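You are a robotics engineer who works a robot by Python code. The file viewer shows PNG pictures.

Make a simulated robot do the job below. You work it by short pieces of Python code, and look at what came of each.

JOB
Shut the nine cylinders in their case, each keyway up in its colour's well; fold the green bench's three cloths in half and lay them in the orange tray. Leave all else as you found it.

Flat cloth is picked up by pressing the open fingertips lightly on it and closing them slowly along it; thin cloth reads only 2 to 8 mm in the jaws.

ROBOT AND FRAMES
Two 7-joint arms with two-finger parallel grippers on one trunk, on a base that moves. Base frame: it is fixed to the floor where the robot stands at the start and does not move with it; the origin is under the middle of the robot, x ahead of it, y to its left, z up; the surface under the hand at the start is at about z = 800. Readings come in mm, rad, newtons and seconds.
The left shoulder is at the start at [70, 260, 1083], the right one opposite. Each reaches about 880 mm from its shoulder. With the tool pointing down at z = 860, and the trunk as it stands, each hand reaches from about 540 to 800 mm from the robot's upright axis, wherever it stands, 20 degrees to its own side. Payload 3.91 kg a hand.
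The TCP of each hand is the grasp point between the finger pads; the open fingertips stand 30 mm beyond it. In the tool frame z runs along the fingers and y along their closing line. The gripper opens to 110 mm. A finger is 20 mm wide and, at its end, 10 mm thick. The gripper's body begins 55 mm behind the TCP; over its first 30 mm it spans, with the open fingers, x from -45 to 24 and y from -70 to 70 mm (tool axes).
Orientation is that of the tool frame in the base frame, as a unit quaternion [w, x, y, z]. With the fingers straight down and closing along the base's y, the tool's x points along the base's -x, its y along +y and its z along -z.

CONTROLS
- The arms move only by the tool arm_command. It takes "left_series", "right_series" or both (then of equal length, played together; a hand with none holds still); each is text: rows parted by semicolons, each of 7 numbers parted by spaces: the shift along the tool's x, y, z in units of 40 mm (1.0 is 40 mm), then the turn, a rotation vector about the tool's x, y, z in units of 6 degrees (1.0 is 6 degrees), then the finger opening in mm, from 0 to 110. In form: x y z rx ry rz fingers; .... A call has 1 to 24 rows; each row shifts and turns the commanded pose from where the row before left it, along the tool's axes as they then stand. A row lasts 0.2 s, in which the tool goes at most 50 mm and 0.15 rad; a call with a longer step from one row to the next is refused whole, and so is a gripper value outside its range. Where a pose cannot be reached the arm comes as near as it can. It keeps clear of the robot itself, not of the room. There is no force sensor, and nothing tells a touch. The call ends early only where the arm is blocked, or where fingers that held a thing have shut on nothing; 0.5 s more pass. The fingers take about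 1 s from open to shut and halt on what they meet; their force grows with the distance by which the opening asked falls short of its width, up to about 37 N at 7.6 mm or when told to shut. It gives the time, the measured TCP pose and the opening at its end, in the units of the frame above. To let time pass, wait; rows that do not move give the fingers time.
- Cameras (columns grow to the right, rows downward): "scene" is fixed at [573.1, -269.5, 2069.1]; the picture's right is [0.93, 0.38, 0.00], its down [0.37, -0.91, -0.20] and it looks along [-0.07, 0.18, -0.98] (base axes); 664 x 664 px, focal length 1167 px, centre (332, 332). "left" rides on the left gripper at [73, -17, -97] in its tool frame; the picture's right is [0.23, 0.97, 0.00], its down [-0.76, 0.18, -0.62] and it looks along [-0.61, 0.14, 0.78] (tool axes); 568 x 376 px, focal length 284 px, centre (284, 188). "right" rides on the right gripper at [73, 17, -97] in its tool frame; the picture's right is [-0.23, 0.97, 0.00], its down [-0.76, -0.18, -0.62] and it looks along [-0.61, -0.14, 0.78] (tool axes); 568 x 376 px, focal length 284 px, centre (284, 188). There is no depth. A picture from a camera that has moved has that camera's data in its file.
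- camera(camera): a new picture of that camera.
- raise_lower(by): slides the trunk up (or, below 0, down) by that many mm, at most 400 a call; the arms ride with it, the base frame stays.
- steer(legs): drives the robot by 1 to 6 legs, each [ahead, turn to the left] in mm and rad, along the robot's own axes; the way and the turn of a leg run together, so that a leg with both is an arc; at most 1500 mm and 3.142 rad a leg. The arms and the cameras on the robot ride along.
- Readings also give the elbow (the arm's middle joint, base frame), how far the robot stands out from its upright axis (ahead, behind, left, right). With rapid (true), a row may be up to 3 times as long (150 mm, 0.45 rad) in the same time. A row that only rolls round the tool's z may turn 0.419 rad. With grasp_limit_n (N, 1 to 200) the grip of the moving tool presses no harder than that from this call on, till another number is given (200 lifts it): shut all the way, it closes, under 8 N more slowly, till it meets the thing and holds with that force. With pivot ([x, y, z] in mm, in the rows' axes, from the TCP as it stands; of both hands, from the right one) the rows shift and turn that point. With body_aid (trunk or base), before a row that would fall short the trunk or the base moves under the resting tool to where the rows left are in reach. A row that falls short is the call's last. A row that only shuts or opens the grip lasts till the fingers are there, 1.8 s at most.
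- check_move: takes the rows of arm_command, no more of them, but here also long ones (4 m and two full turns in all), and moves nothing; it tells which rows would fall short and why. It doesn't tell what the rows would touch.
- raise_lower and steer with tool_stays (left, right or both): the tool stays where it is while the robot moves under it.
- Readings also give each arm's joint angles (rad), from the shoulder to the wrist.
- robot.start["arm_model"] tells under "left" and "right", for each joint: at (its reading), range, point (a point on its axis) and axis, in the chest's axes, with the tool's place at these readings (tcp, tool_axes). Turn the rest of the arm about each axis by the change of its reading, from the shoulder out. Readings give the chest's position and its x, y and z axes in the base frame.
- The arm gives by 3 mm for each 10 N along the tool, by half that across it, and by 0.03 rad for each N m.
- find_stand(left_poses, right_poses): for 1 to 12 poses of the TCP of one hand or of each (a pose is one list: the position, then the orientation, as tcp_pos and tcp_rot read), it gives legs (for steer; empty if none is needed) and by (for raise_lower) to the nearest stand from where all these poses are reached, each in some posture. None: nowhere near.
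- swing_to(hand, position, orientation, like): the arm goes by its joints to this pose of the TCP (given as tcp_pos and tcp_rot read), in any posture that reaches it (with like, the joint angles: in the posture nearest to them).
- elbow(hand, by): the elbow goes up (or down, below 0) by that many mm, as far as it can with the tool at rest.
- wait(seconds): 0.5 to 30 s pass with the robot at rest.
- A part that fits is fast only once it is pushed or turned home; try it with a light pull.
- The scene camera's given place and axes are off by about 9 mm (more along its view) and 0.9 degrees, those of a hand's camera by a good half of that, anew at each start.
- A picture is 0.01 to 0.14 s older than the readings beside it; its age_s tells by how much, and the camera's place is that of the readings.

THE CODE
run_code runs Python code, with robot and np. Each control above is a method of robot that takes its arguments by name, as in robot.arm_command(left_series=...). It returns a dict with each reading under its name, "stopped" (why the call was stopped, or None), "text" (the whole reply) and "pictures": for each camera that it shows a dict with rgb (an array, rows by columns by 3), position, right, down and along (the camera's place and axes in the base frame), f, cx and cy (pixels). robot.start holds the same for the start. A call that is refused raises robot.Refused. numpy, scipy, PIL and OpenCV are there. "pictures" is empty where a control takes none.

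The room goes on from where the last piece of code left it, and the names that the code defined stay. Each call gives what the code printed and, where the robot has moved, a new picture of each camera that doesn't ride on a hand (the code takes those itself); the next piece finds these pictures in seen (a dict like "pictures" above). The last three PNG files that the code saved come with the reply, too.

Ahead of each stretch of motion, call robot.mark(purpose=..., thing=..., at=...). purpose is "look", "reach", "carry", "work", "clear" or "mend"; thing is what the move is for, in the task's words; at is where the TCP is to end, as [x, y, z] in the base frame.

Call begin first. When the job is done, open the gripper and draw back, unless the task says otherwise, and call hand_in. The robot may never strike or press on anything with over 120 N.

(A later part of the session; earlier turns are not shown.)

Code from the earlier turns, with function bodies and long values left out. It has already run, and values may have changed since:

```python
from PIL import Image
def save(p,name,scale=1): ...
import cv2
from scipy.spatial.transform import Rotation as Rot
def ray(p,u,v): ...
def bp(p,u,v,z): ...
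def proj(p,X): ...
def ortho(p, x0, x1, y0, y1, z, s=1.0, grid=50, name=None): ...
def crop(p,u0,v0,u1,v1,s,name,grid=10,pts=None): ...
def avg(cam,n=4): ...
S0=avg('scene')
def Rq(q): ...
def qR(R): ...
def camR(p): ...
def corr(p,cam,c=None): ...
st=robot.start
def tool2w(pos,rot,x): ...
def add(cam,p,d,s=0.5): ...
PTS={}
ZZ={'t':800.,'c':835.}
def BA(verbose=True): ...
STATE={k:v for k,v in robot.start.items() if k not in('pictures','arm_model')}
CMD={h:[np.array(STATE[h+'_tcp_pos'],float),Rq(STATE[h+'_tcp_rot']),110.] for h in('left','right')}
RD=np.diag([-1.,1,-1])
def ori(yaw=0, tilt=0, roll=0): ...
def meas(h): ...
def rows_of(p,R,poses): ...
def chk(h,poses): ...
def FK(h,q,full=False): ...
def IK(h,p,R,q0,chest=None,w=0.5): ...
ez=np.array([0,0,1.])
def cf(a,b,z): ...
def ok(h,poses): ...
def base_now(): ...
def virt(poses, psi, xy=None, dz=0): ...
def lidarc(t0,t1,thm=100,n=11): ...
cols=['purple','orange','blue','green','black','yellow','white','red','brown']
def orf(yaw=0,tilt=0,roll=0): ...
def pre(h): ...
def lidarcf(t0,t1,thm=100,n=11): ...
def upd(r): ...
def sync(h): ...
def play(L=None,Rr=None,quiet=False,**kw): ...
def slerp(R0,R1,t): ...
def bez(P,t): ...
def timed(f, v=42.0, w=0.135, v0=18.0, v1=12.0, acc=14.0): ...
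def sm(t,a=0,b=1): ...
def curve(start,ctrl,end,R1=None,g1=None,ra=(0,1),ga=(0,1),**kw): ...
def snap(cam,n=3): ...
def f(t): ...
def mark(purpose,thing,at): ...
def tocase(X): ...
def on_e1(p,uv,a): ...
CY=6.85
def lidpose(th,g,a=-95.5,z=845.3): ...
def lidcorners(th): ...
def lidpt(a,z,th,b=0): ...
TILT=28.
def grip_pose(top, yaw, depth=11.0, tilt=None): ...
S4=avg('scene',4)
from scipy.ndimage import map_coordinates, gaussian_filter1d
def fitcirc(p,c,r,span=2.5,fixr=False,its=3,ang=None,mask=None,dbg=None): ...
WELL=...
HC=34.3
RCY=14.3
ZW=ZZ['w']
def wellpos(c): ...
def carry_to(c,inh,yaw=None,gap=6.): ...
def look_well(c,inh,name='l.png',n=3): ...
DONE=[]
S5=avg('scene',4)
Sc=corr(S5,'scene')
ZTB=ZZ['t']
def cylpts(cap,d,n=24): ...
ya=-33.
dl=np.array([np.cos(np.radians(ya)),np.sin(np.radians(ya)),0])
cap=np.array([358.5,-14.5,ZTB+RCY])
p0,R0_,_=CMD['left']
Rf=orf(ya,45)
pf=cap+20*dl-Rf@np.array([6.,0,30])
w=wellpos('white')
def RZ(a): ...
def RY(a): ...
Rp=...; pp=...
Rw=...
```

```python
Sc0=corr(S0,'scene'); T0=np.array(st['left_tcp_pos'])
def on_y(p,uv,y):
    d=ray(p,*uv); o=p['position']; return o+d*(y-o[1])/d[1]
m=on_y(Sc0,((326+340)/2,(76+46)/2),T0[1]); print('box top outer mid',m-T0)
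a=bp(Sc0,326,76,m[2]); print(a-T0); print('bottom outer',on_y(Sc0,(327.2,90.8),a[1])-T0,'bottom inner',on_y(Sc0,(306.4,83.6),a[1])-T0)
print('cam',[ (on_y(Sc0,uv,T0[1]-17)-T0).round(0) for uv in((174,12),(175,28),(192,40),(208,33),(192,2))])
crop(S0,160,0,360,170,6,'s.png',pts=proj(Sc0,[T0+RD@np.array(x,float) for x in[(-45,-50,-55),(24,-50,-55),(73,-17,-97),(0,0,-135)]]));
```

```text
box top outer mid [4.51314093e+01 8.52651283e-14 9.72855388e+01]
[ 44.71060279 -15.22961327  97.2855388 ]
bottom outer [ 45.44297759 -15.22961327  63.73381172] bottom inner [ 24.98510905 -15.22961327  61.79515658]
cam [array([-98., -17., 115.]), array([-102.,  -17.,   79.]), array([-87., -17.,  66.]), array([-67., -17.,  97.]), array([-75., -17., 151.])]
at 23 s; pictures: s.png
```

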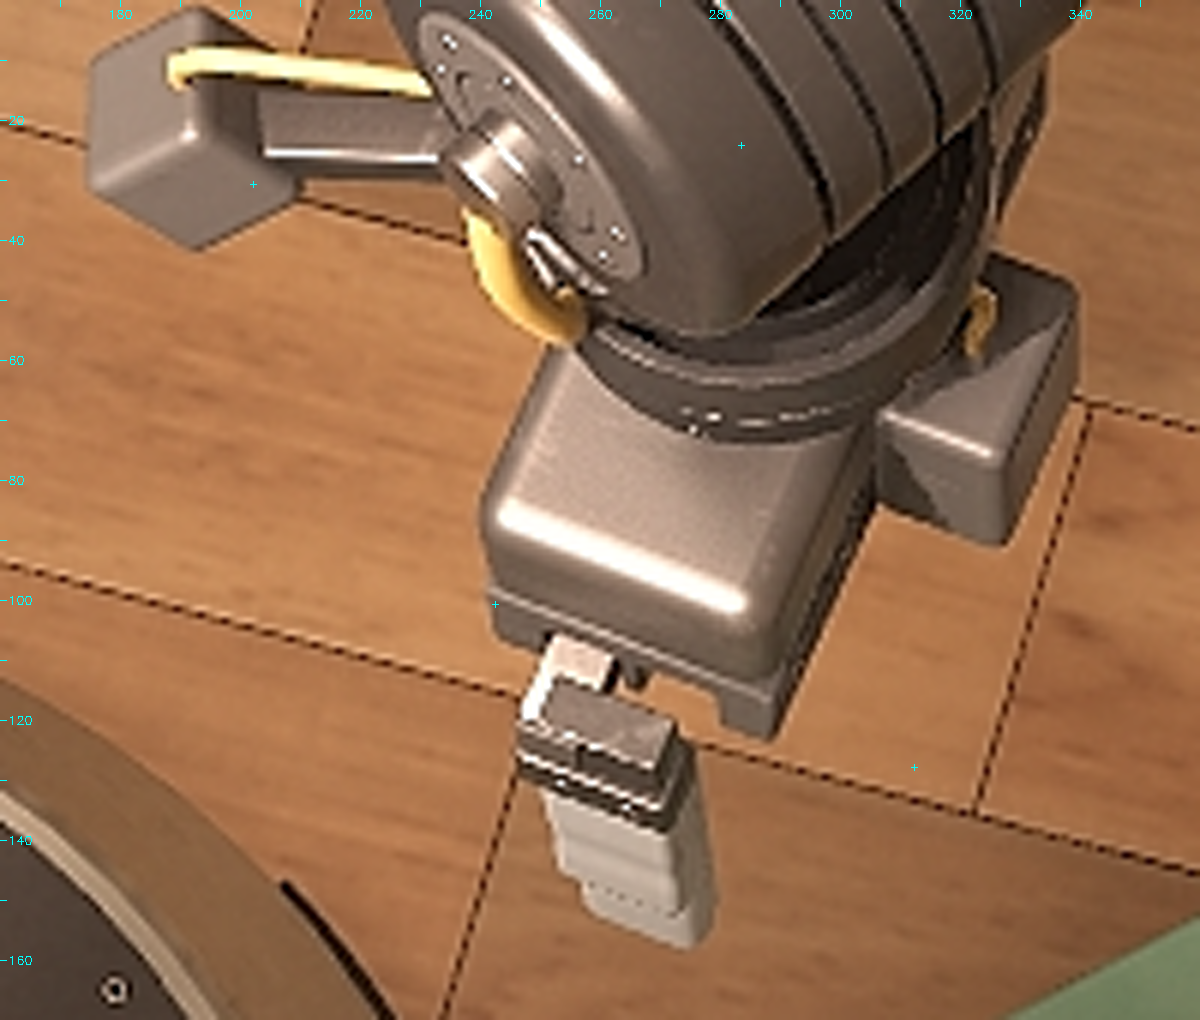

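```python
Rp=ori(ya,35); pp=cap+20*dl-Rp@np.array([-5.,0,30]); ppre=pp+[-3,2,36]
p0,R0_,_=CMD['left']
# yaw and tilt of the present pose
zt=R0_[:,2]; y0=np.degrees(np.arctan2(zt[1],zt[0])); t0=np.degrees(np.arccos(-zt[2])); print(y0,t0)
Rbase=orf(y0,t0); dRr=Rot.from_matrix(R0_@Rbase.T).as_rotvec()
def f(t):
    R=Rot.from_rotvec(dRr*(1-t)).as_matrix()@RZ(y0+(ya-y0)*t)@RY(-(t0+(35-t0)*sm(t,.5,1)))@RZ(180*(1-t))@RD
    return (bez([p0,p0+[-40,-2,5],ppre+[15,0,45],ppre],t),R,48*min(1,t*2))
P=timed(f,w=0.147,v0=40,v1=30,acc=25); print(len(P),chk('left',P[:24]))
if len(P)<=24 and chk('left',P).startswith('every'):
    mark('mend','the white cylinder',pp)
    r=play(P)
    L10=snap('left'); crop(L10,120,0,460,260,4,'l.png',pts=proj(L10,cylpts(cap,dl)))
    S6=snap('scene'); crop(S6,215,225,315,305,10,'s.png',pts=proj(S6,cylpts(cap,dl)))
```

```text
-14.374711812127272 27.87254064878574
24 every row is in reach
left t 28.2 pos [354.  -12.  872.4] err [-0.4 -0.2 -0. ] rot [ 0.05 -0.11 -0.11] grip 48.1 q [ 2.1  -0.26 -1.95  2.5  -1.19 -0.59 -2.54]
at 28 s; pictures: scene, l.png, s.png
```

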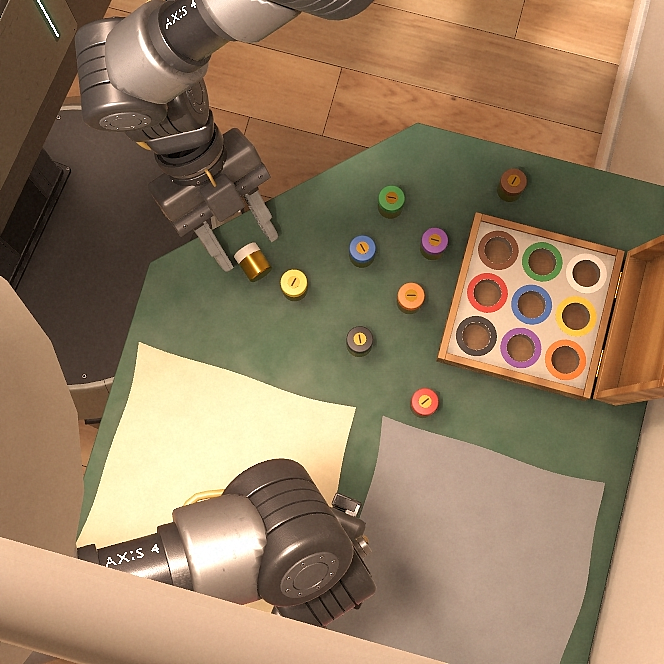

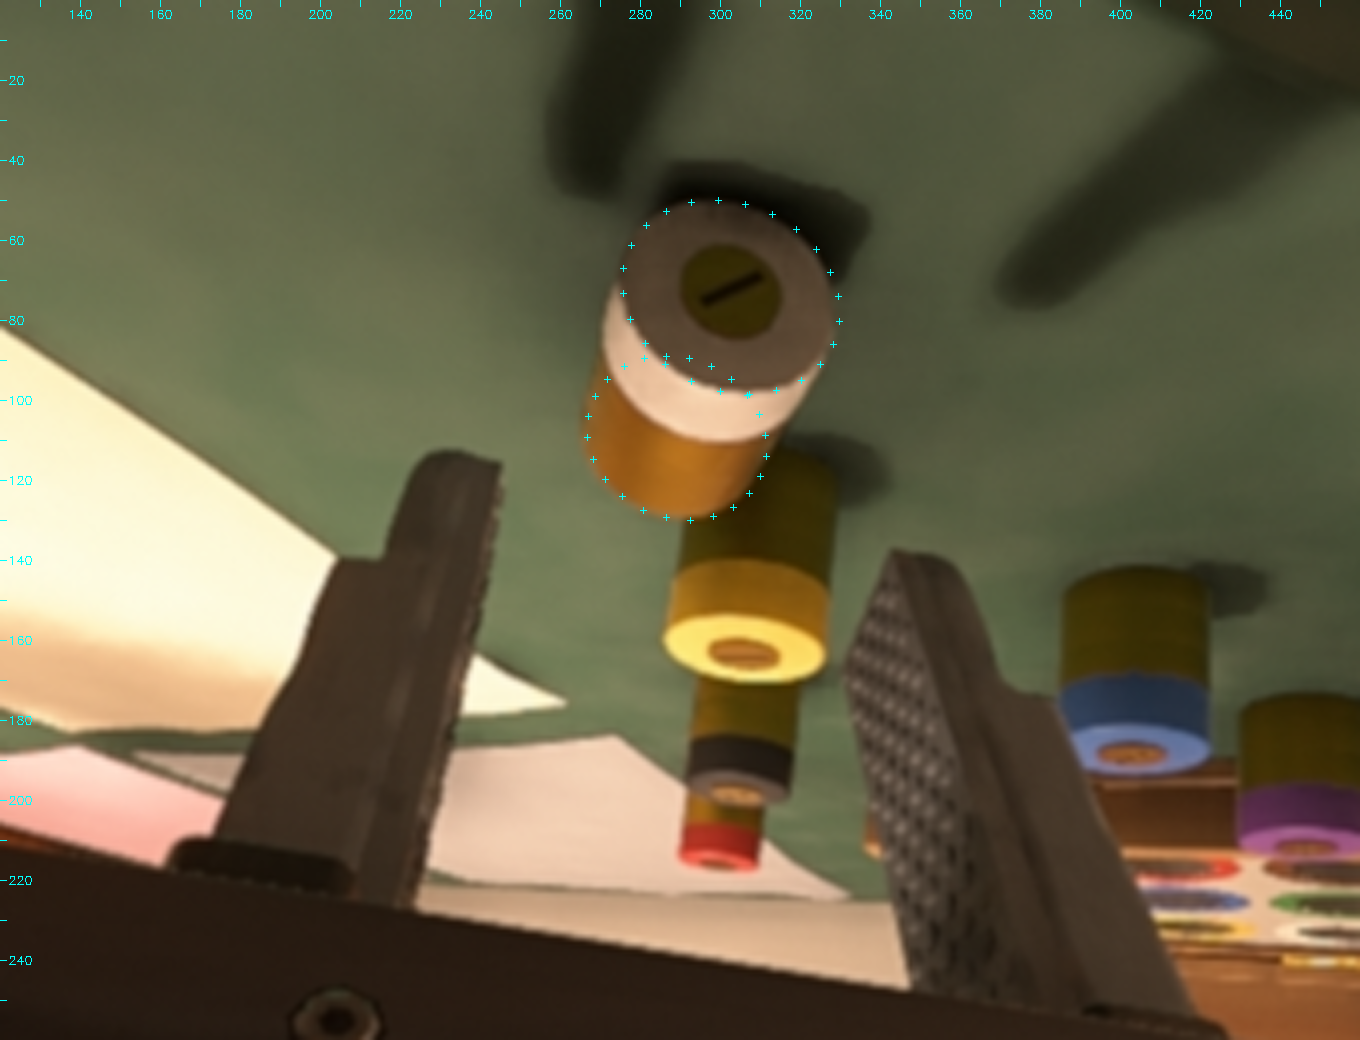

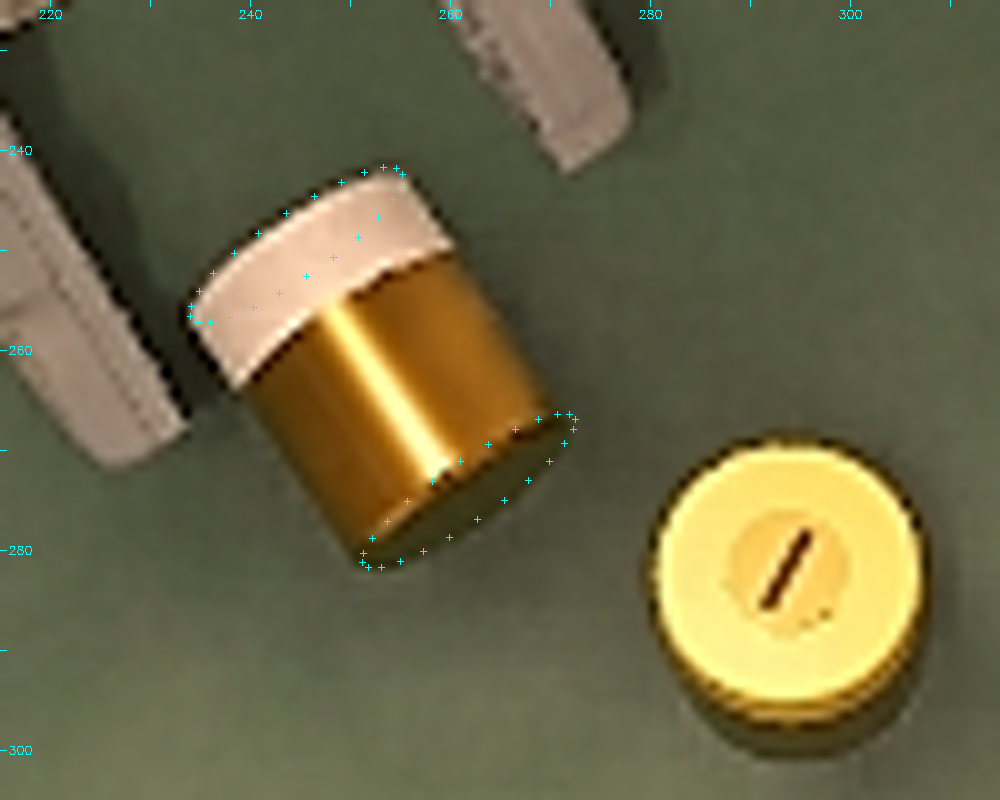

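```python
ya=-34.2; dl=np.array([np.cos(np.radians(ya)),np.sin(np.radians(ya)),0])
Rp=ori(ya,35); pp=cap+20*dl-Rp@np.array([-5.,0,30])
P=curve(CMD['left'],[],pp,Rp,42,v=20,v0=14,v1=8,acc=6)
print(chk('left',P))
r=play(P+[(pp,Rp,0)],grasp_limit_n=200)
L11=snap('left'); pl,Rl=meas('left'); INH=Rl.T@(cap-pl); AXH=Rl.T@dl; print(INH,AXH)
a=crop(L11,200,40,400,240,3,None,pts=proj(L11,cylpts(cap,dl)))
r=play([(pp+[0,0,3],Rp,0),(pp+[1,-.5,9],Rp,0),(pp+[3,-1,17],Rp,0),(pp+[6,-2,25],Rp,0)])
L12=snap('left'); pl,Rl=meas('left')
b=crop(L12,200,40,400,240,3,None,pts=proj(L12,cylpts(pl+Rl@INH,Rl@AXH)))
Image.fromarray(np.hstack([a,b])).save('l.png')
```

```text
every row is in reach
left t 30.0 pos [357.2 -14.5 836.3] err [-0.2 -0.7 -0.1] rot [-0.05 -0.15  0.19] grip 28.1 q [ 1.98 -0.28 -2.03  2.45 -1.21 -0.69 -2.58]
[11.55904613  0.710879   18.28679479] [-0.81762204 -0.00337984  0.57574541]
left t 31.2 pos [363.  -15.7 861.5] err [-0.4  0.1  0.1] rot [ 0.09 -0.08  0.22] grip 28.1 q [ 2.04 -0.23 -1.96  2.46 -1.19 -0.61 -2.64]
at 31 s; pictures: scene, l.png
```

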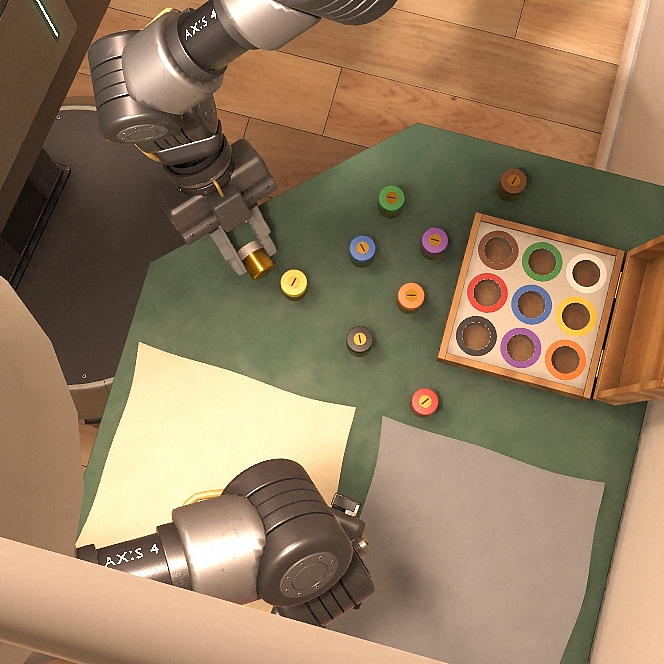

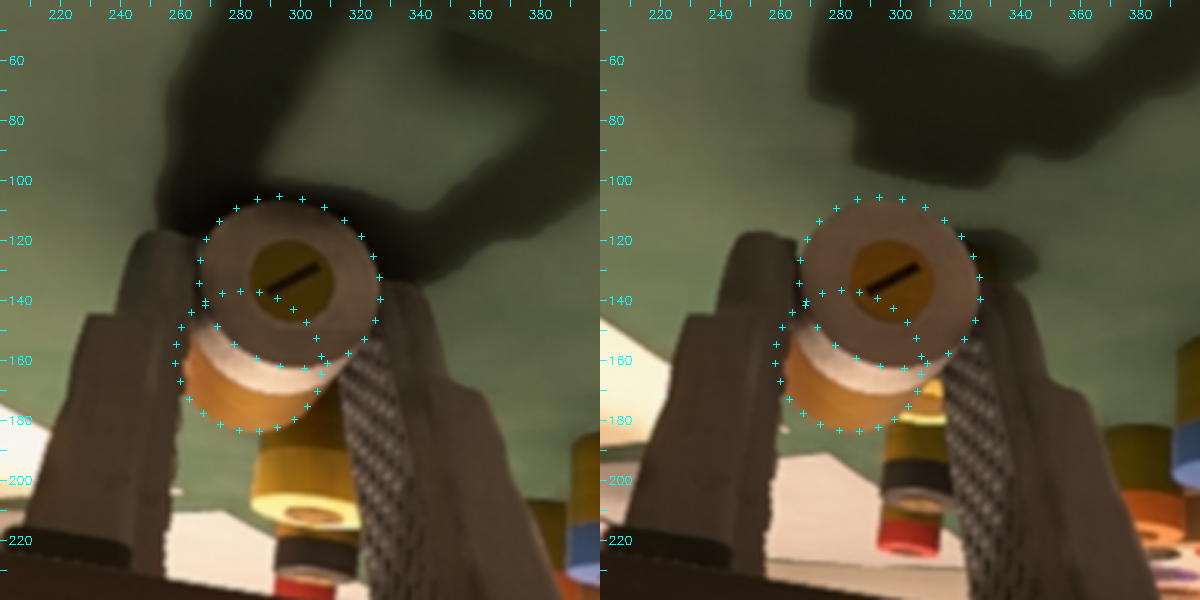

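```python
INH[1]=0.3
R1=orf(CY,55); print(R1@AXH); w=wellpos('white'); end=np.array([w[0],w[1],ZW+6+HC])-R1@INH
p0=CMD['left'][0].copy()
def f(t):
    k=min(1,t/.86)
    R=RZ(ya+(CY-ya)*k)@RY(-(35+20*sm(k,.45,1)-8*np.sin(np.pi*k)))@RZ(180*k)@RD
    return (bez([p0,p0+[25,0,105],end+[-15,-4,105],end],t),R,0)
P=timed(f,w=0.147,v0=30,v1=14,acc=20); print(len(P))
t=chk('left',P[1::2]+[P[-1]]); print(t)
print([ (np.round(p+R@(INH+HC*AXH)).astype(int).tolist()) for p,R,g in P])
if t.startswith('every'):
    mark('carry','the white cylinder',end-[0,0,13])
    r=play(P)
    top,est,p=look_well('white',INH); print(top,wellpos('white')); print(est)
```

```text
[ 0.00223224  0.0036723  -0.99999077]
29
every row is in reach
[[396, -34, 846], [401, -30, 854], [407, -26, 862], [415, -21, 870], [423, -16, 876], [432, -10, 882], [442, -4, 887], [453, 3, 892], [464, 9, 896], [476, 16, 899], [488, 23, 902], [501, 29, 904], [513, 36, 905], [527, 42, 906], [540, 48, 907], [554, 53, 907], [568, 59, 906], [583, 63, 905], [597, 68, 903], [611, 72, 901], [625, 76, 898], [638, 80, 894], [651, 83, 891], [664, 86, 886], [676, 89, 881], [687, 91, 875], [697, 93, 868], [715, 99, 846], [720, 101, 829]]
left t 38.1 pos [698.5  98.1 864.7] err [-0.3 -0.5  0.1] rot [ 0.2  -0.02 -0.02] grip 28.1 q [ 1.75  0.13 -2.04  1.53 -1.09 -0.76 -0.06]
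(array([719.69909246, 101.51719783, 863.69455306]), np.float64(14.164847810539698), 81, 0.11174360274437947) [720.3379014  100.87499482 823.26821509]
[('yellow', array([0.49, 0.08]), 36, 0.05)]
at 38 s; pictures: scene, l.png
```

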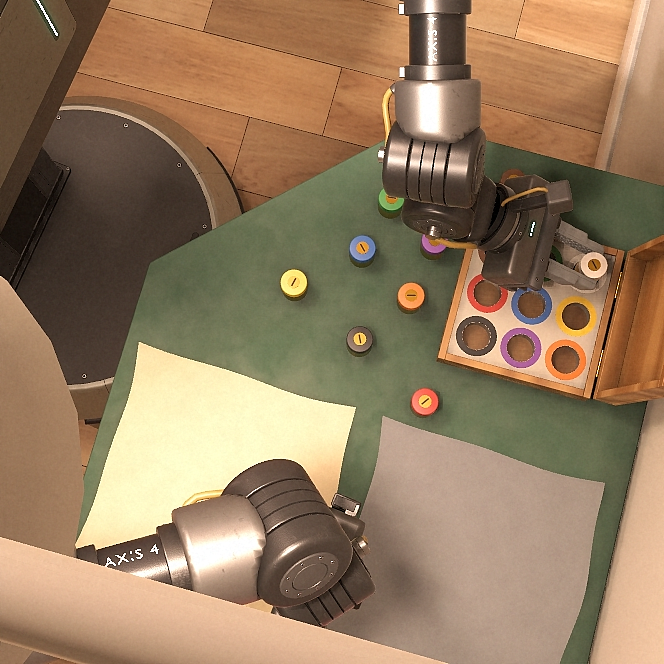

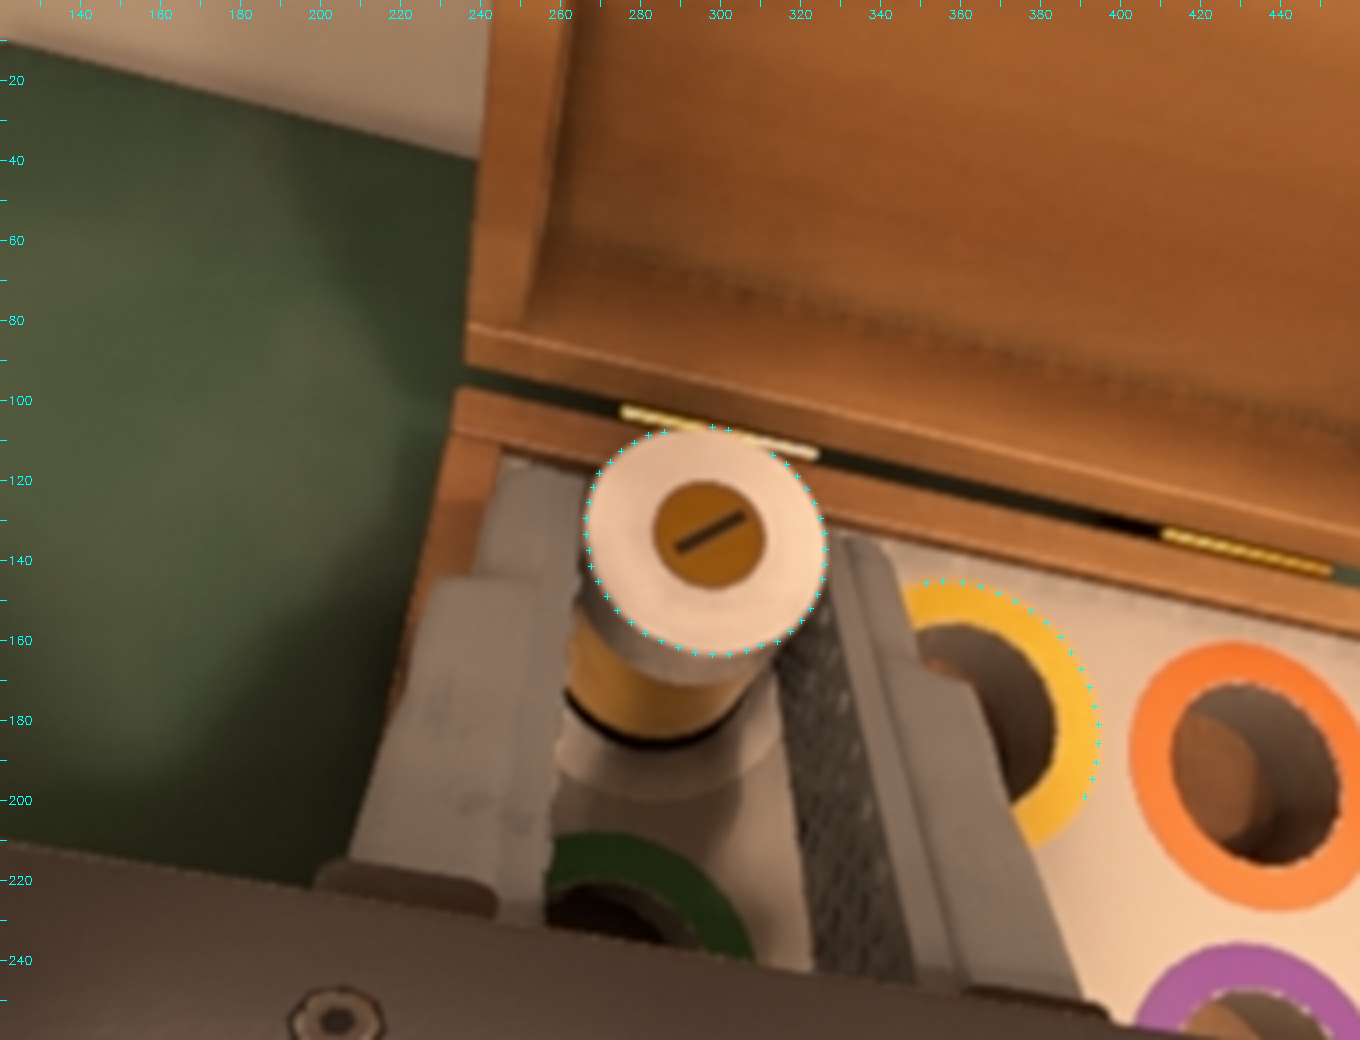

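```python
S7=snap('scene',4); Sw=corr(S4,'scene')
ws={k:fitcirc(Sw,wellpos(k),22.4)[0] for k in WELL if k!='brown'}
WOFF=np.mean([ws[k]-wellpos(k) for k in ws],0); print('scene wells offset',WOFF)
ts=fitcirc(S7,top[0],14.3,span=1.5); print('scene top',ts,'off',ts[0]-wellpos('white')-WOFF)
o=fitcirc(p,wellpos('orange'),22.3,span=2); print('orange',o[0]-wellpos('orange'),o[1:])
dbg=[]
b=fitcirc(p,top[0]-[0,0,HC],14.1,span=1.0,fixr=True,ang=np.arange(140,240,3),dbg=dbg); print('bottom',b)
h=fitcirc(p,wellpos('white'),15.05,span=1.0,fixr=True,ang=np.arange(150,230,3),dbg=dbg); print('hole',h)
A=np.radians(np.arange(100,270,10)); D=np.stack([np.cos(A),np.sin(A),0*A],1)
a=crop(p,250,150,330,210,8,None,pts=proj(p,top[0]-[0,0,HC]+14.1*D)); b_=crop(p,250,150,330,210,8,None,pts=np.vstack([proj(p,wellpos('white')+15.05*D),proj(p,wellpos('white')+22.3*D)]))
Image.fromarray(np.hstack([a,b_])).save('l.png')
```

```text
scene wells offset [0.01916009 0.02876314 0.        ]
scene top (array([720.17874042, 100.64836573, 863.69455306]), np.float64(14.290224632178205), 84, 0.1391928972398996) off [-0.17832107 -0.25539223 40.42633797]
orange [0.44687679 0.12944772 0.        ] (np.float64(22.396092250461106), 90, 0.08506839119630909)
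bottom (array([719.7299802 , 101.46354153, 829.39455306]), 14.1, 34, 0.06071827989063677)
hole (array([720.61205049, 100.7984766 , 823.26821509]), 15.05, 26, 0.05637494575034898)
at 38 s; pictures: l.png
```

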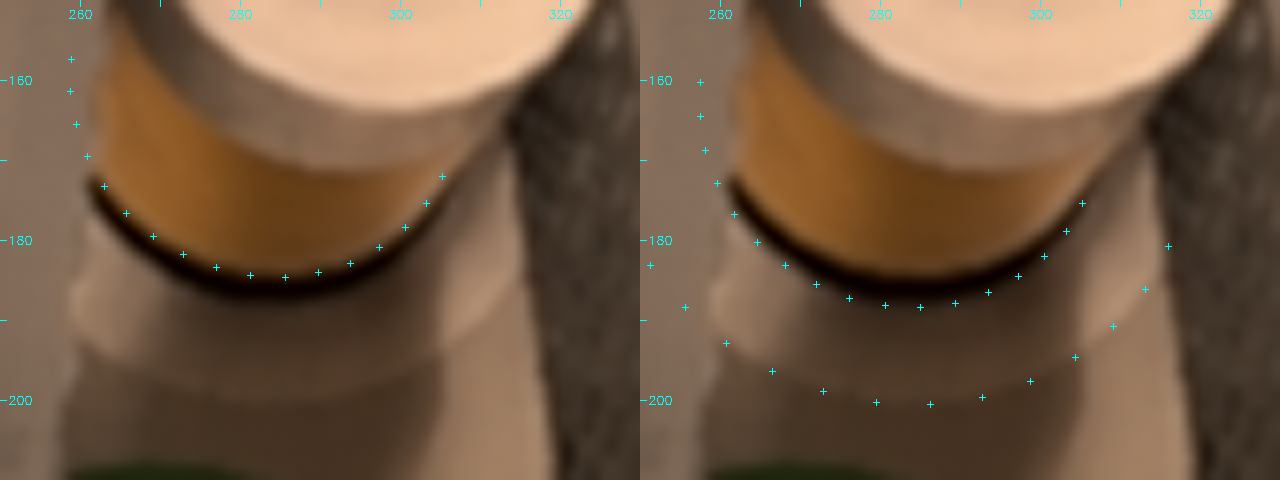

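```python
p0,R0_,_=CMD['left']; c=np.array([.55,-.4,0])
r=play([(p0+c+[0,0,-dz],R0_,0) for dz in(2,5,8,11,13)])
L13=snap('left'); pl,Rl=meas('left'); print(fitcirc(L13,pl+Rl@INH,14.2,span=2),pl+Rl@INH)
crop(L13,200,80,400,240,5,'l.png');
```

```text
left t 39.5 pos [699.6  97.6 851.8] err [ 0.2 -0.6  0.2] rot [ 0.3  -0.01  0.03] grip 28.1 q [ 1.73  0.12 -2.05  1.52 -1.07 -0.78 -0.07]
(array([720.6165997 , 101.01904981, 850.79636362]), np.float64(14.141443712462179), 90, 0.09579809104884737) [721.09024114  99.89579195 850.79636362]
at 39 s; pictures: scene, l.png
```

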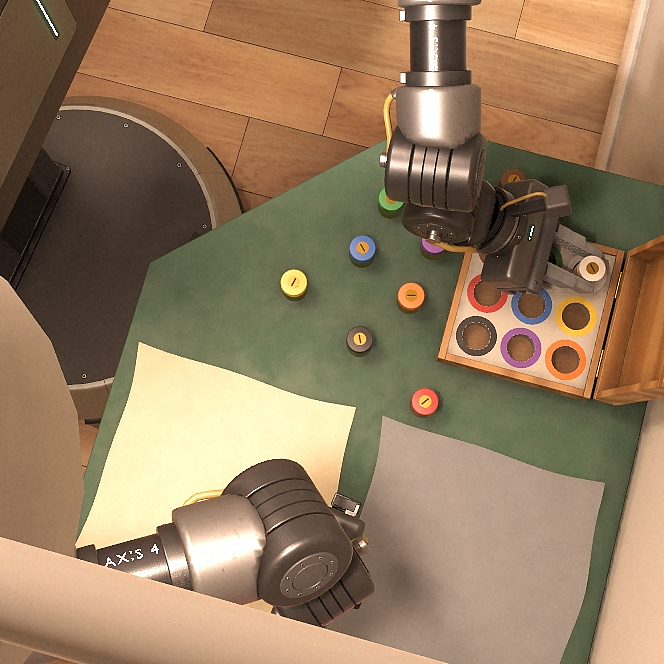

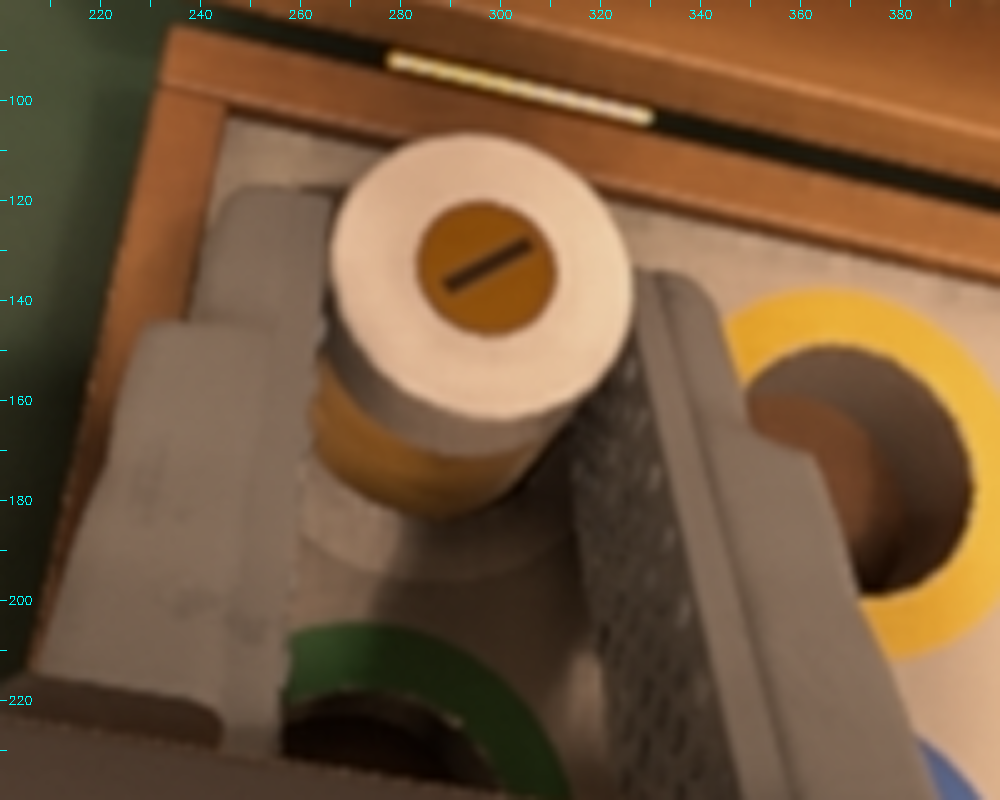

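```python
DEPTH=19.
def grip_pose(top,yaw,depth=None,tilt=None):
    R=orf(yaw,TILT if tilt is None else tilt); return np.asarray(top)-[0,0,DEPTH if depth is None else depth]-R@np.array([-6.,0,30]),R
def cyl_now(c,S=None):
    S=corr(S0,'scene') if S is None else S
    o=fitcirc(S,PTS['c_'+c]-[0,0,1],6.75,span=1.5,fixr=True); o2=fitcirc(S,PTS['c_'+c]-[0,0,1],14.25,span=1.5,fixr=True)
    return o2[0]
def release_and_reach(c,yaw,prev):
    p0,R0_,_=CMD['left']
    mark('clear','the %s cylinder'%prev,p0)
    r=play([(p0,R0_,34)],quiet=True)
    top=cyl_now(c); pg,Rg=grip_pose(top,yaw)
    d=np.linalg.norm((pg-p0)[:2]); hh=np.clip(d*.25,65,85)
    P=curve(CMD['left'],[p0+[-4,0,hh],pg+[0,0,hh+22]],pg,Rg,46,ra=(.15,.8),ga=(.2,.6),v=44,v0=16,v1=9)
    t=chk('left',P); assert t.startswith('every'),t
    mark('reach','the %s cylinder'%c,pg)
    r=play(P+[(pg,Rg,0)])
    return top
def in_hand(top,name=None):
    p=snap('left'); pl,Rl=meas('left'); dbg=[]; o=fitcirc(p,top,14.25,span=2.5,dbg=dbg)
    if name: crop(p,200,80,400,240,4,name,pts=dbg[::3])
    inh=Rl.T@(o[0]-pl); print('in hand',inh.round(2),'r',round(o[1],2),o[2]); return inh
top=release_and_reach('yellow',-10,'white'); DONE.append('white')
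INH=in_hand(top,'l.png')
S8=snap('scene'); crop(S8,430,200,630,410,5,'s.png');
```

```text
left t 43.3 pos [417.1 -31.4 845.1] err [-0.5 -0.7  0.2] rot [-0.23  0.03  0.01] grip 28.1 q [ 2.   -0.24 -1.97  2.13 -1.2  -0.31  0.6 ]
in hand [ 2.93 -0.77 13.46] r 14.28 65
at 43 s; pictures: scene, l.png, s.png
```

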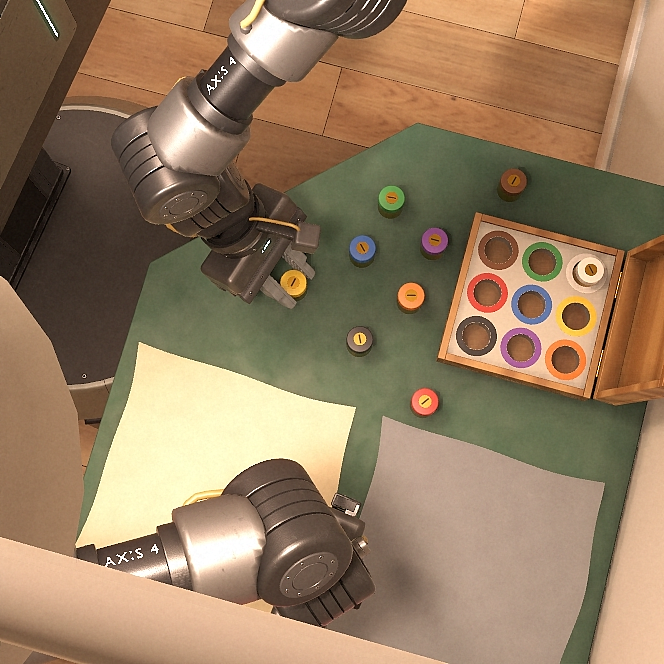

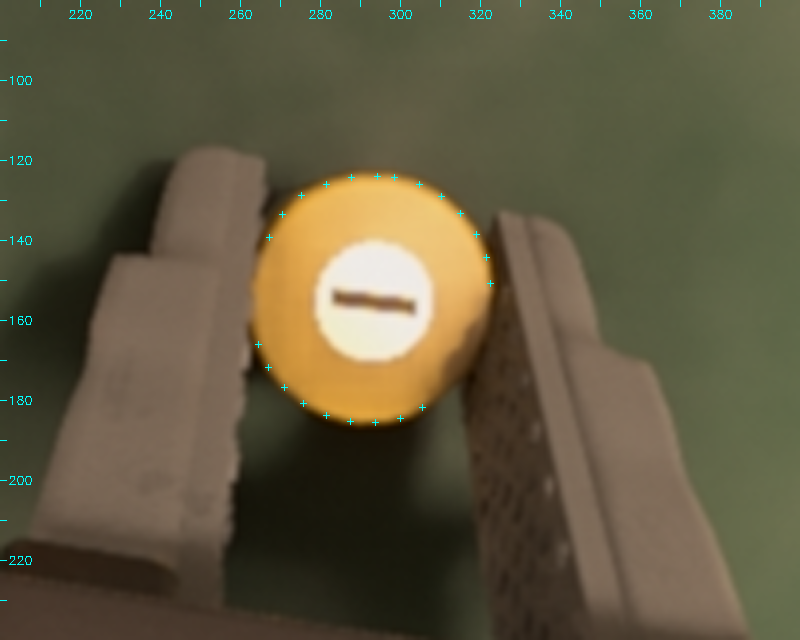

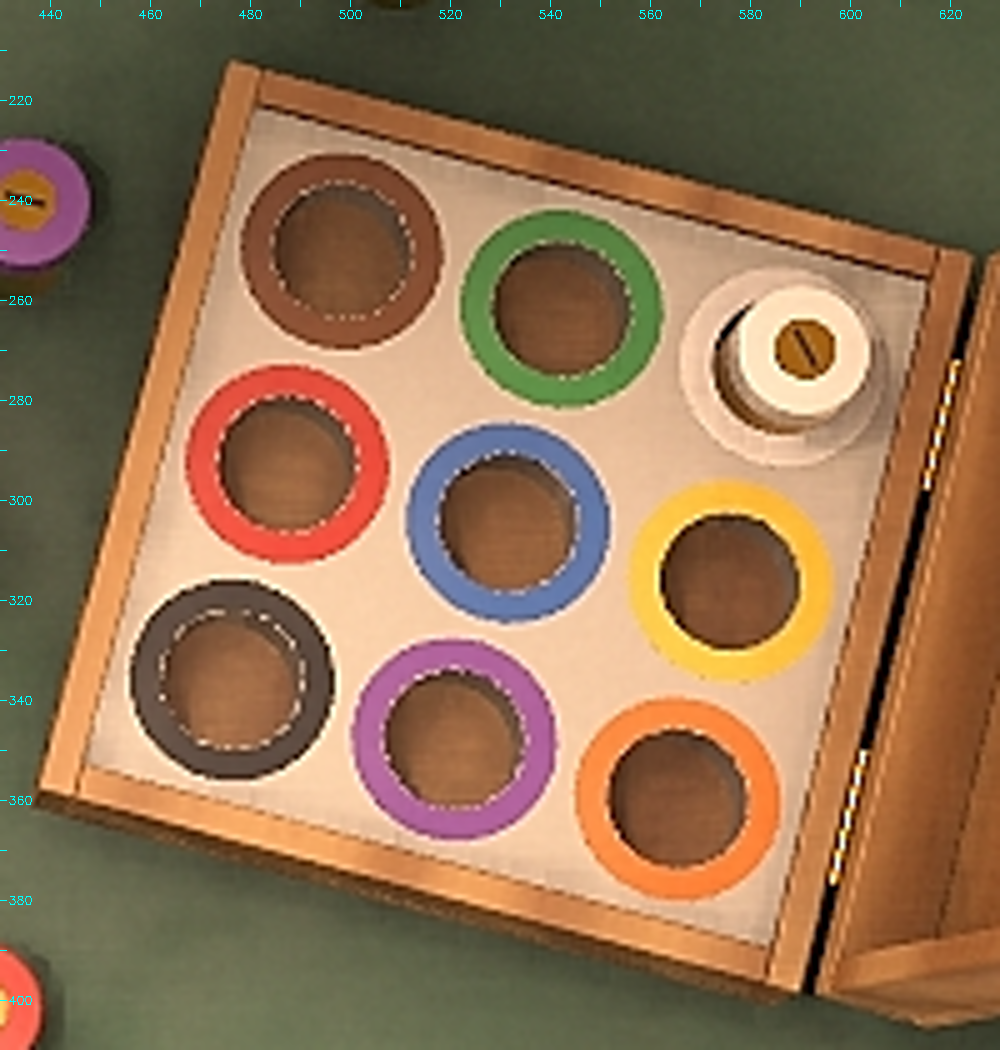

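```python
def seat(c,S):
    w=wellpos(c); o=fitcirc(S,[w[0],w[1],841],14.25,span=2,fixr=True); d=o[0]-S['position']; d/=d[2]
    dz=-((o[0]-w)[:2]@d[:2])/(d[:2]@d[:2]); print(c,'offset at z841',(o[0]-w)[:2].round(2),'height if centred',round(841+dz,1),o[2])
seat('white',S8)
def hover(c,inh):
    R1=orf(CY,TILT); w=wellpos(c)
    end=np.array([w[0],w[1],ZW+6+HC])-R1@inh
    p0=CMD['left'][0]; d=np.linalg.norm((end-p0)[:2]); hh=np.clip(d*.25,70,85)
    P=curve(CMD['left'],[p0+[0,0,hh+10],end+[0,0,hh-14]],end,R1,0,ra=(.15,.85),v=40,v0=6,v1=10,acc=10)
    t=chk('left',P); assert t.startswith('every'),t
    mark('carry','the %s cylinder'%c,end-[0,0,16])
    r=play(P); assert not r['stopped']
    top,est,p=look_well(c,inh); S=snap('scene'); ts=fitcirc(S,top[0],14.25,span=1.5,fixr=True)
    print('top',(top[0]-w).round(2),round(top[1],2),top[2],est,'| scene',(ts[0]-w).round(2),ts[2])
    pl,Rl=meas('left'); print('in hand now',(Rl.T@(top[0]-pl)).round(2))
    e=np.average([x[1] for x in est],0,weights=[x[2] for x in est]) if est else np.array([.4,.1])
    off=(top[0]-w)[:2]-e; print('offset to well',off.round(2)); return off
off=hover('yellow',INH)
```

```text
white offset at z841 [1.11 0.03] height if centred 842.3 79
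left t 46.3 pos [717.5  48.5 874.2] err [-0.1 -0.9  0.1] rot [0.17 0.08 0.04] grip 28.1 q [ 1.86 -0.1  -2.18  1.03 -1.02  0.09 -0.24]
top [ 0.46 -1.32 40.42] 14.13 66 [('green', array([-0.01,  0.17]), 28, 0.05), ('blue', array([0.03, 0.06]), 26, 0.05), ('orange', array([ 0.16, -0.01]), 40, 0.04)] | scene [ 0.66 -1.59 40.42] 42
in hand now [ 3.35 -0.25 13.68]
offset to well [ 0.39 -1.39]
at 46 s; pictures: scene, l.png
```

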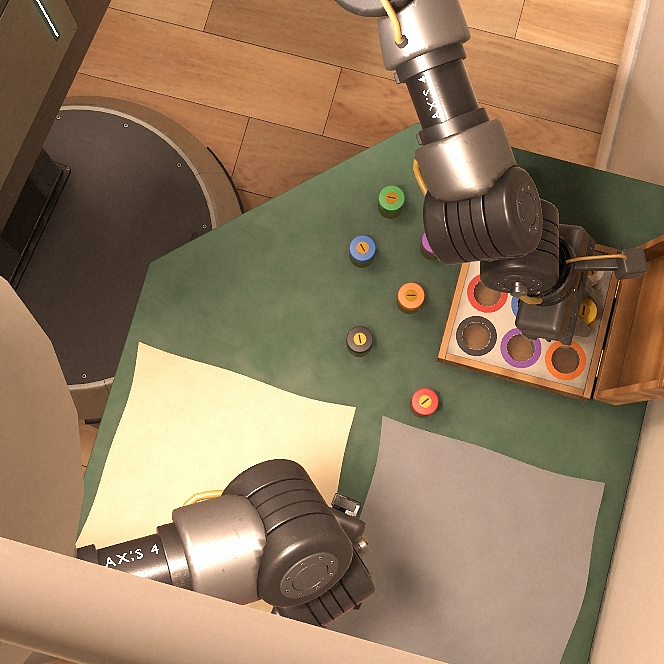

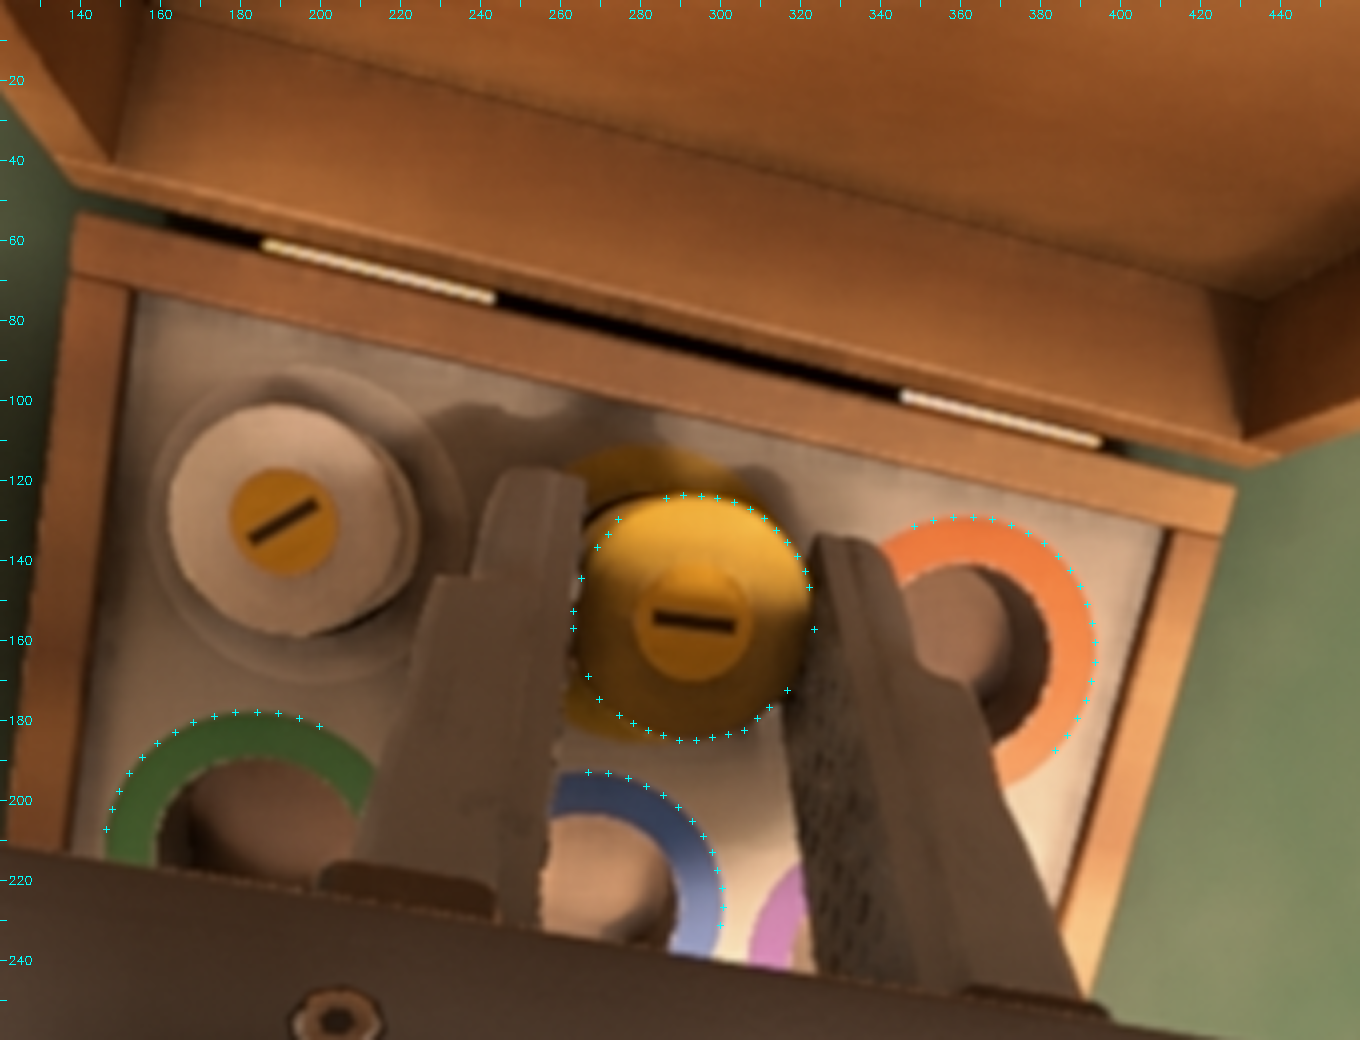

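```python
def keyway(p,X,rad=6.0):
    # centroid of the dark keyway bar near X (plane z = X[2])
    X=np.array(X,float); g=np.arange(-8,8.01,.1); img=p['rgb'].astype(float)[...,:2].sum(-1)
    for it in range(4):
        A,B=np.meshgrid(g,g,indexing='ij'); W=X+np.stack([A,B,0*A],-1); uv=proj(p,W)
        V=map_coordinates(img,[uv[...,1]-.5,uv[...,0]-.5],order=1); m=np.hypot(A,B)<rad
        bg=cv2.morphologyEx(V.astype(np.float32),cv2.MORPH_CLOSE,cv2.getStructuringElement(cv2.MORPH_ELLIPSE,(41,41)))
        D=(bg-V)/np.maximum(bg,10)*m; w=np.clip(D-.45*D.max(),0,.3*D.max())
        X=X+[(w*A).sum()/w.sum(),(w*B).sum()/w.sum(),0]
    return X
pl,Rl=meas('left'); p=snap('left'); k=keyway(p,pl+Rl@INH+[0,0,1]); print('keyway',k-wellpos('yellow'),Rl.T@(k-[0,0,1]-pl))
print('plug',fitcirc(p,k,6.7,span=1.2))
kw_=keyway(p,wellpos('white')+[0,0,19.5]); print('white',kw_-wellpos('white'))
print('white rim',fitcirc(p,wellpos('white')+[0,0,18.5],14.25,span=2))
```

```text
keyway [ 0.31292063 -1.20020702 41.42058262] [ 3.22968491 -0.39450219 13.61309113]
plug (array([726.54895558,  50.01150338, 864.68879771]), np.float64(6.7763274053691696), 86, 0.1186669903777576)
white [ 0.99426179  0.16383469 19.5       ]
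white rim (array([721.2709544 , 101.06784318, 841.76821509]), np.float64(14.336608481364294), 77, 0.10782987298121958)
at 46 s; pictures: none, as the robot has not moved
```

```python
CMD['left'][0]=CMD['left'][0]+[-.2,-.7,.15]
def in_hand(top,name=None):
    p=snap('left'); pl,Rl=meas('left'); k=keyway(p,np.array(top)+[0,0,1]); o=fitcirc(p,k,6.75,span=1.0)
    if name: crop(p,200,80,400,240,4,name,pts=[proj(p,k)])
    inh=Rl.T@(k-[0,0,1]-pl); print('in hand',inh.round(2),'plug',(o[0]-k).round(2),round(o[1],2),o[2]); return inh
def insert(off,inh,dz=16.3):
    p0,R0_,_=CMD['left']; c=np.array([-off[0],-off[1],0])
    r=play([(p0+c+[0,0,-z],R0_,0) for z in(1.5,5,9.5,14,dz)])
    pl,Rl=meas('left'); inh2=in_hand(pl+Rl@inh,'l.png')
    good=(not r['stopped']) and abs(pl[2]-CMD['left'][0][2])<0.9 and np.linalg.norm(inh2-inh)<1.2
    print('inserted',good); return good
good=insert([.25,-1.26],INH)
```

```text
left t 47.6 pos [717.6  50.4 858.1] err [0.5 0.4 0.2] rot [0.17 0.08 0.04] grip 28.1 q [ 1.83 -0.1  -2.18  1.03 -1.    0.06 -0.24]
in hand [ 3.27 -0.48 13.63] plug [-0.06 -0.04  0.  ] 6.76 88
inserted True
at 48 s; pictures: scene, l.png
```

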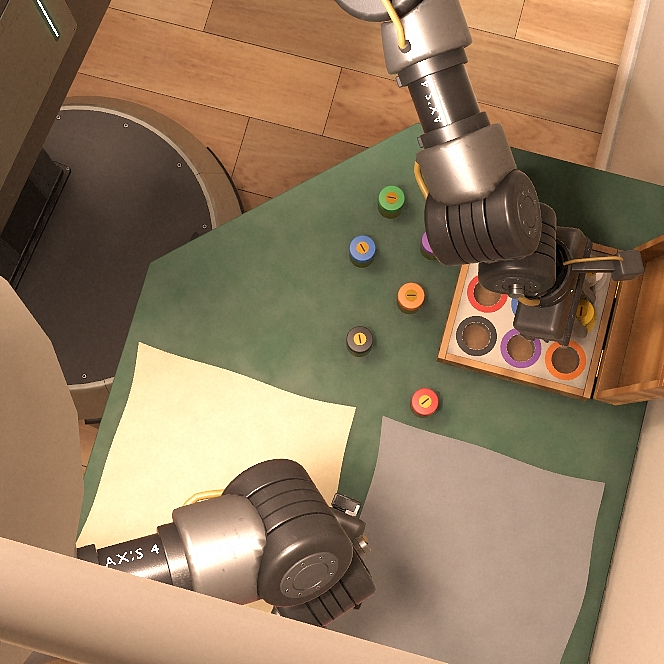

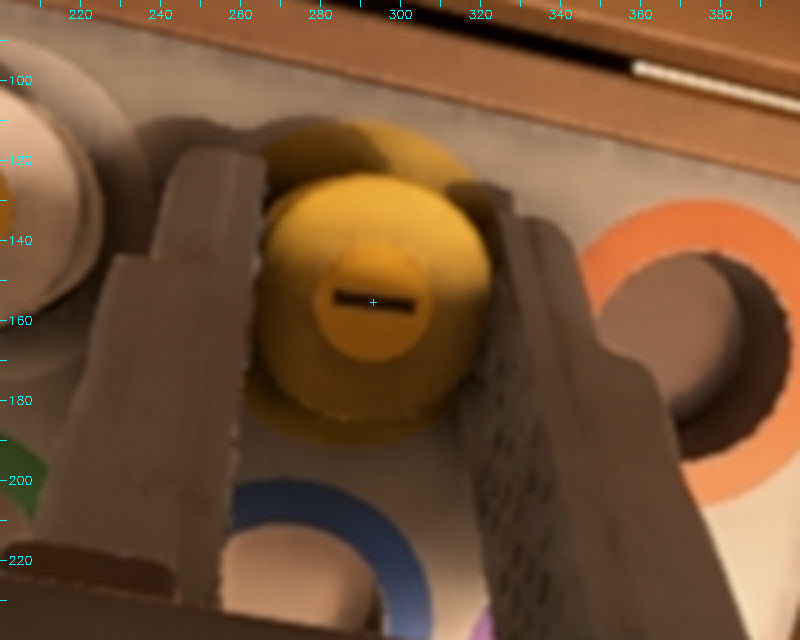

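```python
def hover(c,inh):
    R1=orf(CY,TILT); w=wellpos(c)
    end=np.array([w[0],w[1],ZW+6+HC])-R1@inh
    p0=CMD['left'][0]; d=np.linalg.norm((end-p0)[:2]); hh=np.clip(d*.25,70,85)
    P=curve(CMD['left'],[p0+[0,0,hh+10],end+[0,0,hh-14]],end,R1,0,ra=(.15,.85),v=40,v0=6,v1=10,acc=10)
    # clearance of the held cylinder over the others
    obs=[(wellpos(k),842.5) for k in DONE]+[(PTS['c_'+k],836) for k in cols if k not in DONE and k!=c]
    for p,R,g in P:
        t=p+R@inh
        for X,z in obs: assert np.linalg.norm((t-X)[:2])>36 or t[2]-HC>z+6,(t,X)
        a,b,_=tocase(t); assert max(abs(a),abs(b))>104 or t[2]-HC>828.9,t
    t=chk('left',P); assert t.startswith('every'),t
    mark('carry','the %s cylinder'%c,end-[0,0,16])
    r=play(P); assert not r['stopped']
    top,est,p=look_well(c,inh); pl,Rl=meas('left'); k=keyway(p,pl+Rl@inh+[0,0,1])
    print('keyway',(k-w).round(2),'rim',(top[0]-w).round(2),round(top[1],2),top[2],est)
    print('in hand now',(Rl.T@(k-[0,0,1]-pl)).round(2))
    e=np.average([x[1] for x in est],0,weights=[x[2] for x in est]) if est else np.array([.1,.1])
    off=(k-w)[:2]-e; print('offset to well',off.round(2)); return off
top=release_and_reach('orange',CY,'yellow'); DONE.append('yellow')
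INH=in_hand(top)
S=snap('scene'); seat('yellow',S)
off=hover('orange',INH)
```

```text
left t 51.2 pos [542.2   1.3 844.7] err [ 0.3 -0.1  0. ] rot [-0.17  0.06 -0.04] grip 28.1 q [ 1.92 -0.12 -2.04  1.74 -1.19 -0.19  0.39]
in hand [ 2.94 -0.48 13.25] plug [-0.27 -0.1   0.  ] 6.99 90
yellow offset at z841 [-0.19  0.84] height if centred 843.4 79
STOPPED stopped in row 8 (left hand): the held thing left the tool; the commanded pose is now the measured one
clock: 53.1
left_tcp_pos: [713.3, -0.0, 894.4]
left_tcp_rot: [-0.015, 0.969, 0.058, 0.241]
left_grip_width: 0.0
left_joint angles: [1.862, -0.229, -2.162, 0.888, -1.073, 0.155, -0.251]
left_elbow: [422.0, 150.0, 1172.0]
right_tcp_pos: [569.9, -304.0, 968.0]
right_tcp_rot: [-0.001, 0.0, 1.0, 0.0]
right_grip_width: 110.0
right_joint angles: [2.204, 0.51, -2.236, 1.564, -1.255, 0.545, 2.527]
right_elbow: [357.0, -424.0, 1271.0]
left joints allow a turn about the tool's z of: [2.967, -6.283]
trunk travel left (down, up): [-594.0, 346.0]
robot x, y, heading: [3.4, 1.0, 0.002]
stands out: [750.0, 280.0, 330.0, 510.0]
chest position: [1.0, -0.4, 1084.0]
chest axes: [[1.0, 0.0, -0.0009], [0.0, 1.0, 0.0004], [0.0009, -0.0004, 1.0]]
stopped in row 8 (left hand): the held thing left the tool; the commanded pose is now the measured one
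Traceback (most recent call last):
  File "code40", line 23, in <module>
    off=hover('orange',INH)
  File "code40", line 14, in hover
    r=play(P); assert not r['stopped']
                      ^^^^^^^^^^^^^^^^
AssertionError
at 53 s; pictures: scene
```

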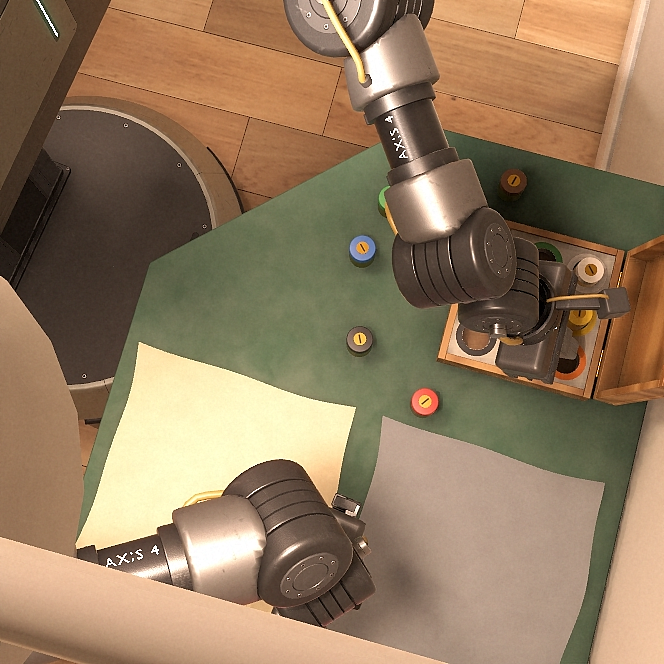

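```python
CMD['left'][2]=0
L=snap('left'); save(L,'l.png',2); S=snap('scene'); crop(S,370,170,630,430,4,'s.png')
print(r['text'] if False else '')
Rr=snap('right'); save(Rr,'r.png',2)
```

```text
at 53 s; pictures: l.png, s.png, r.png
```

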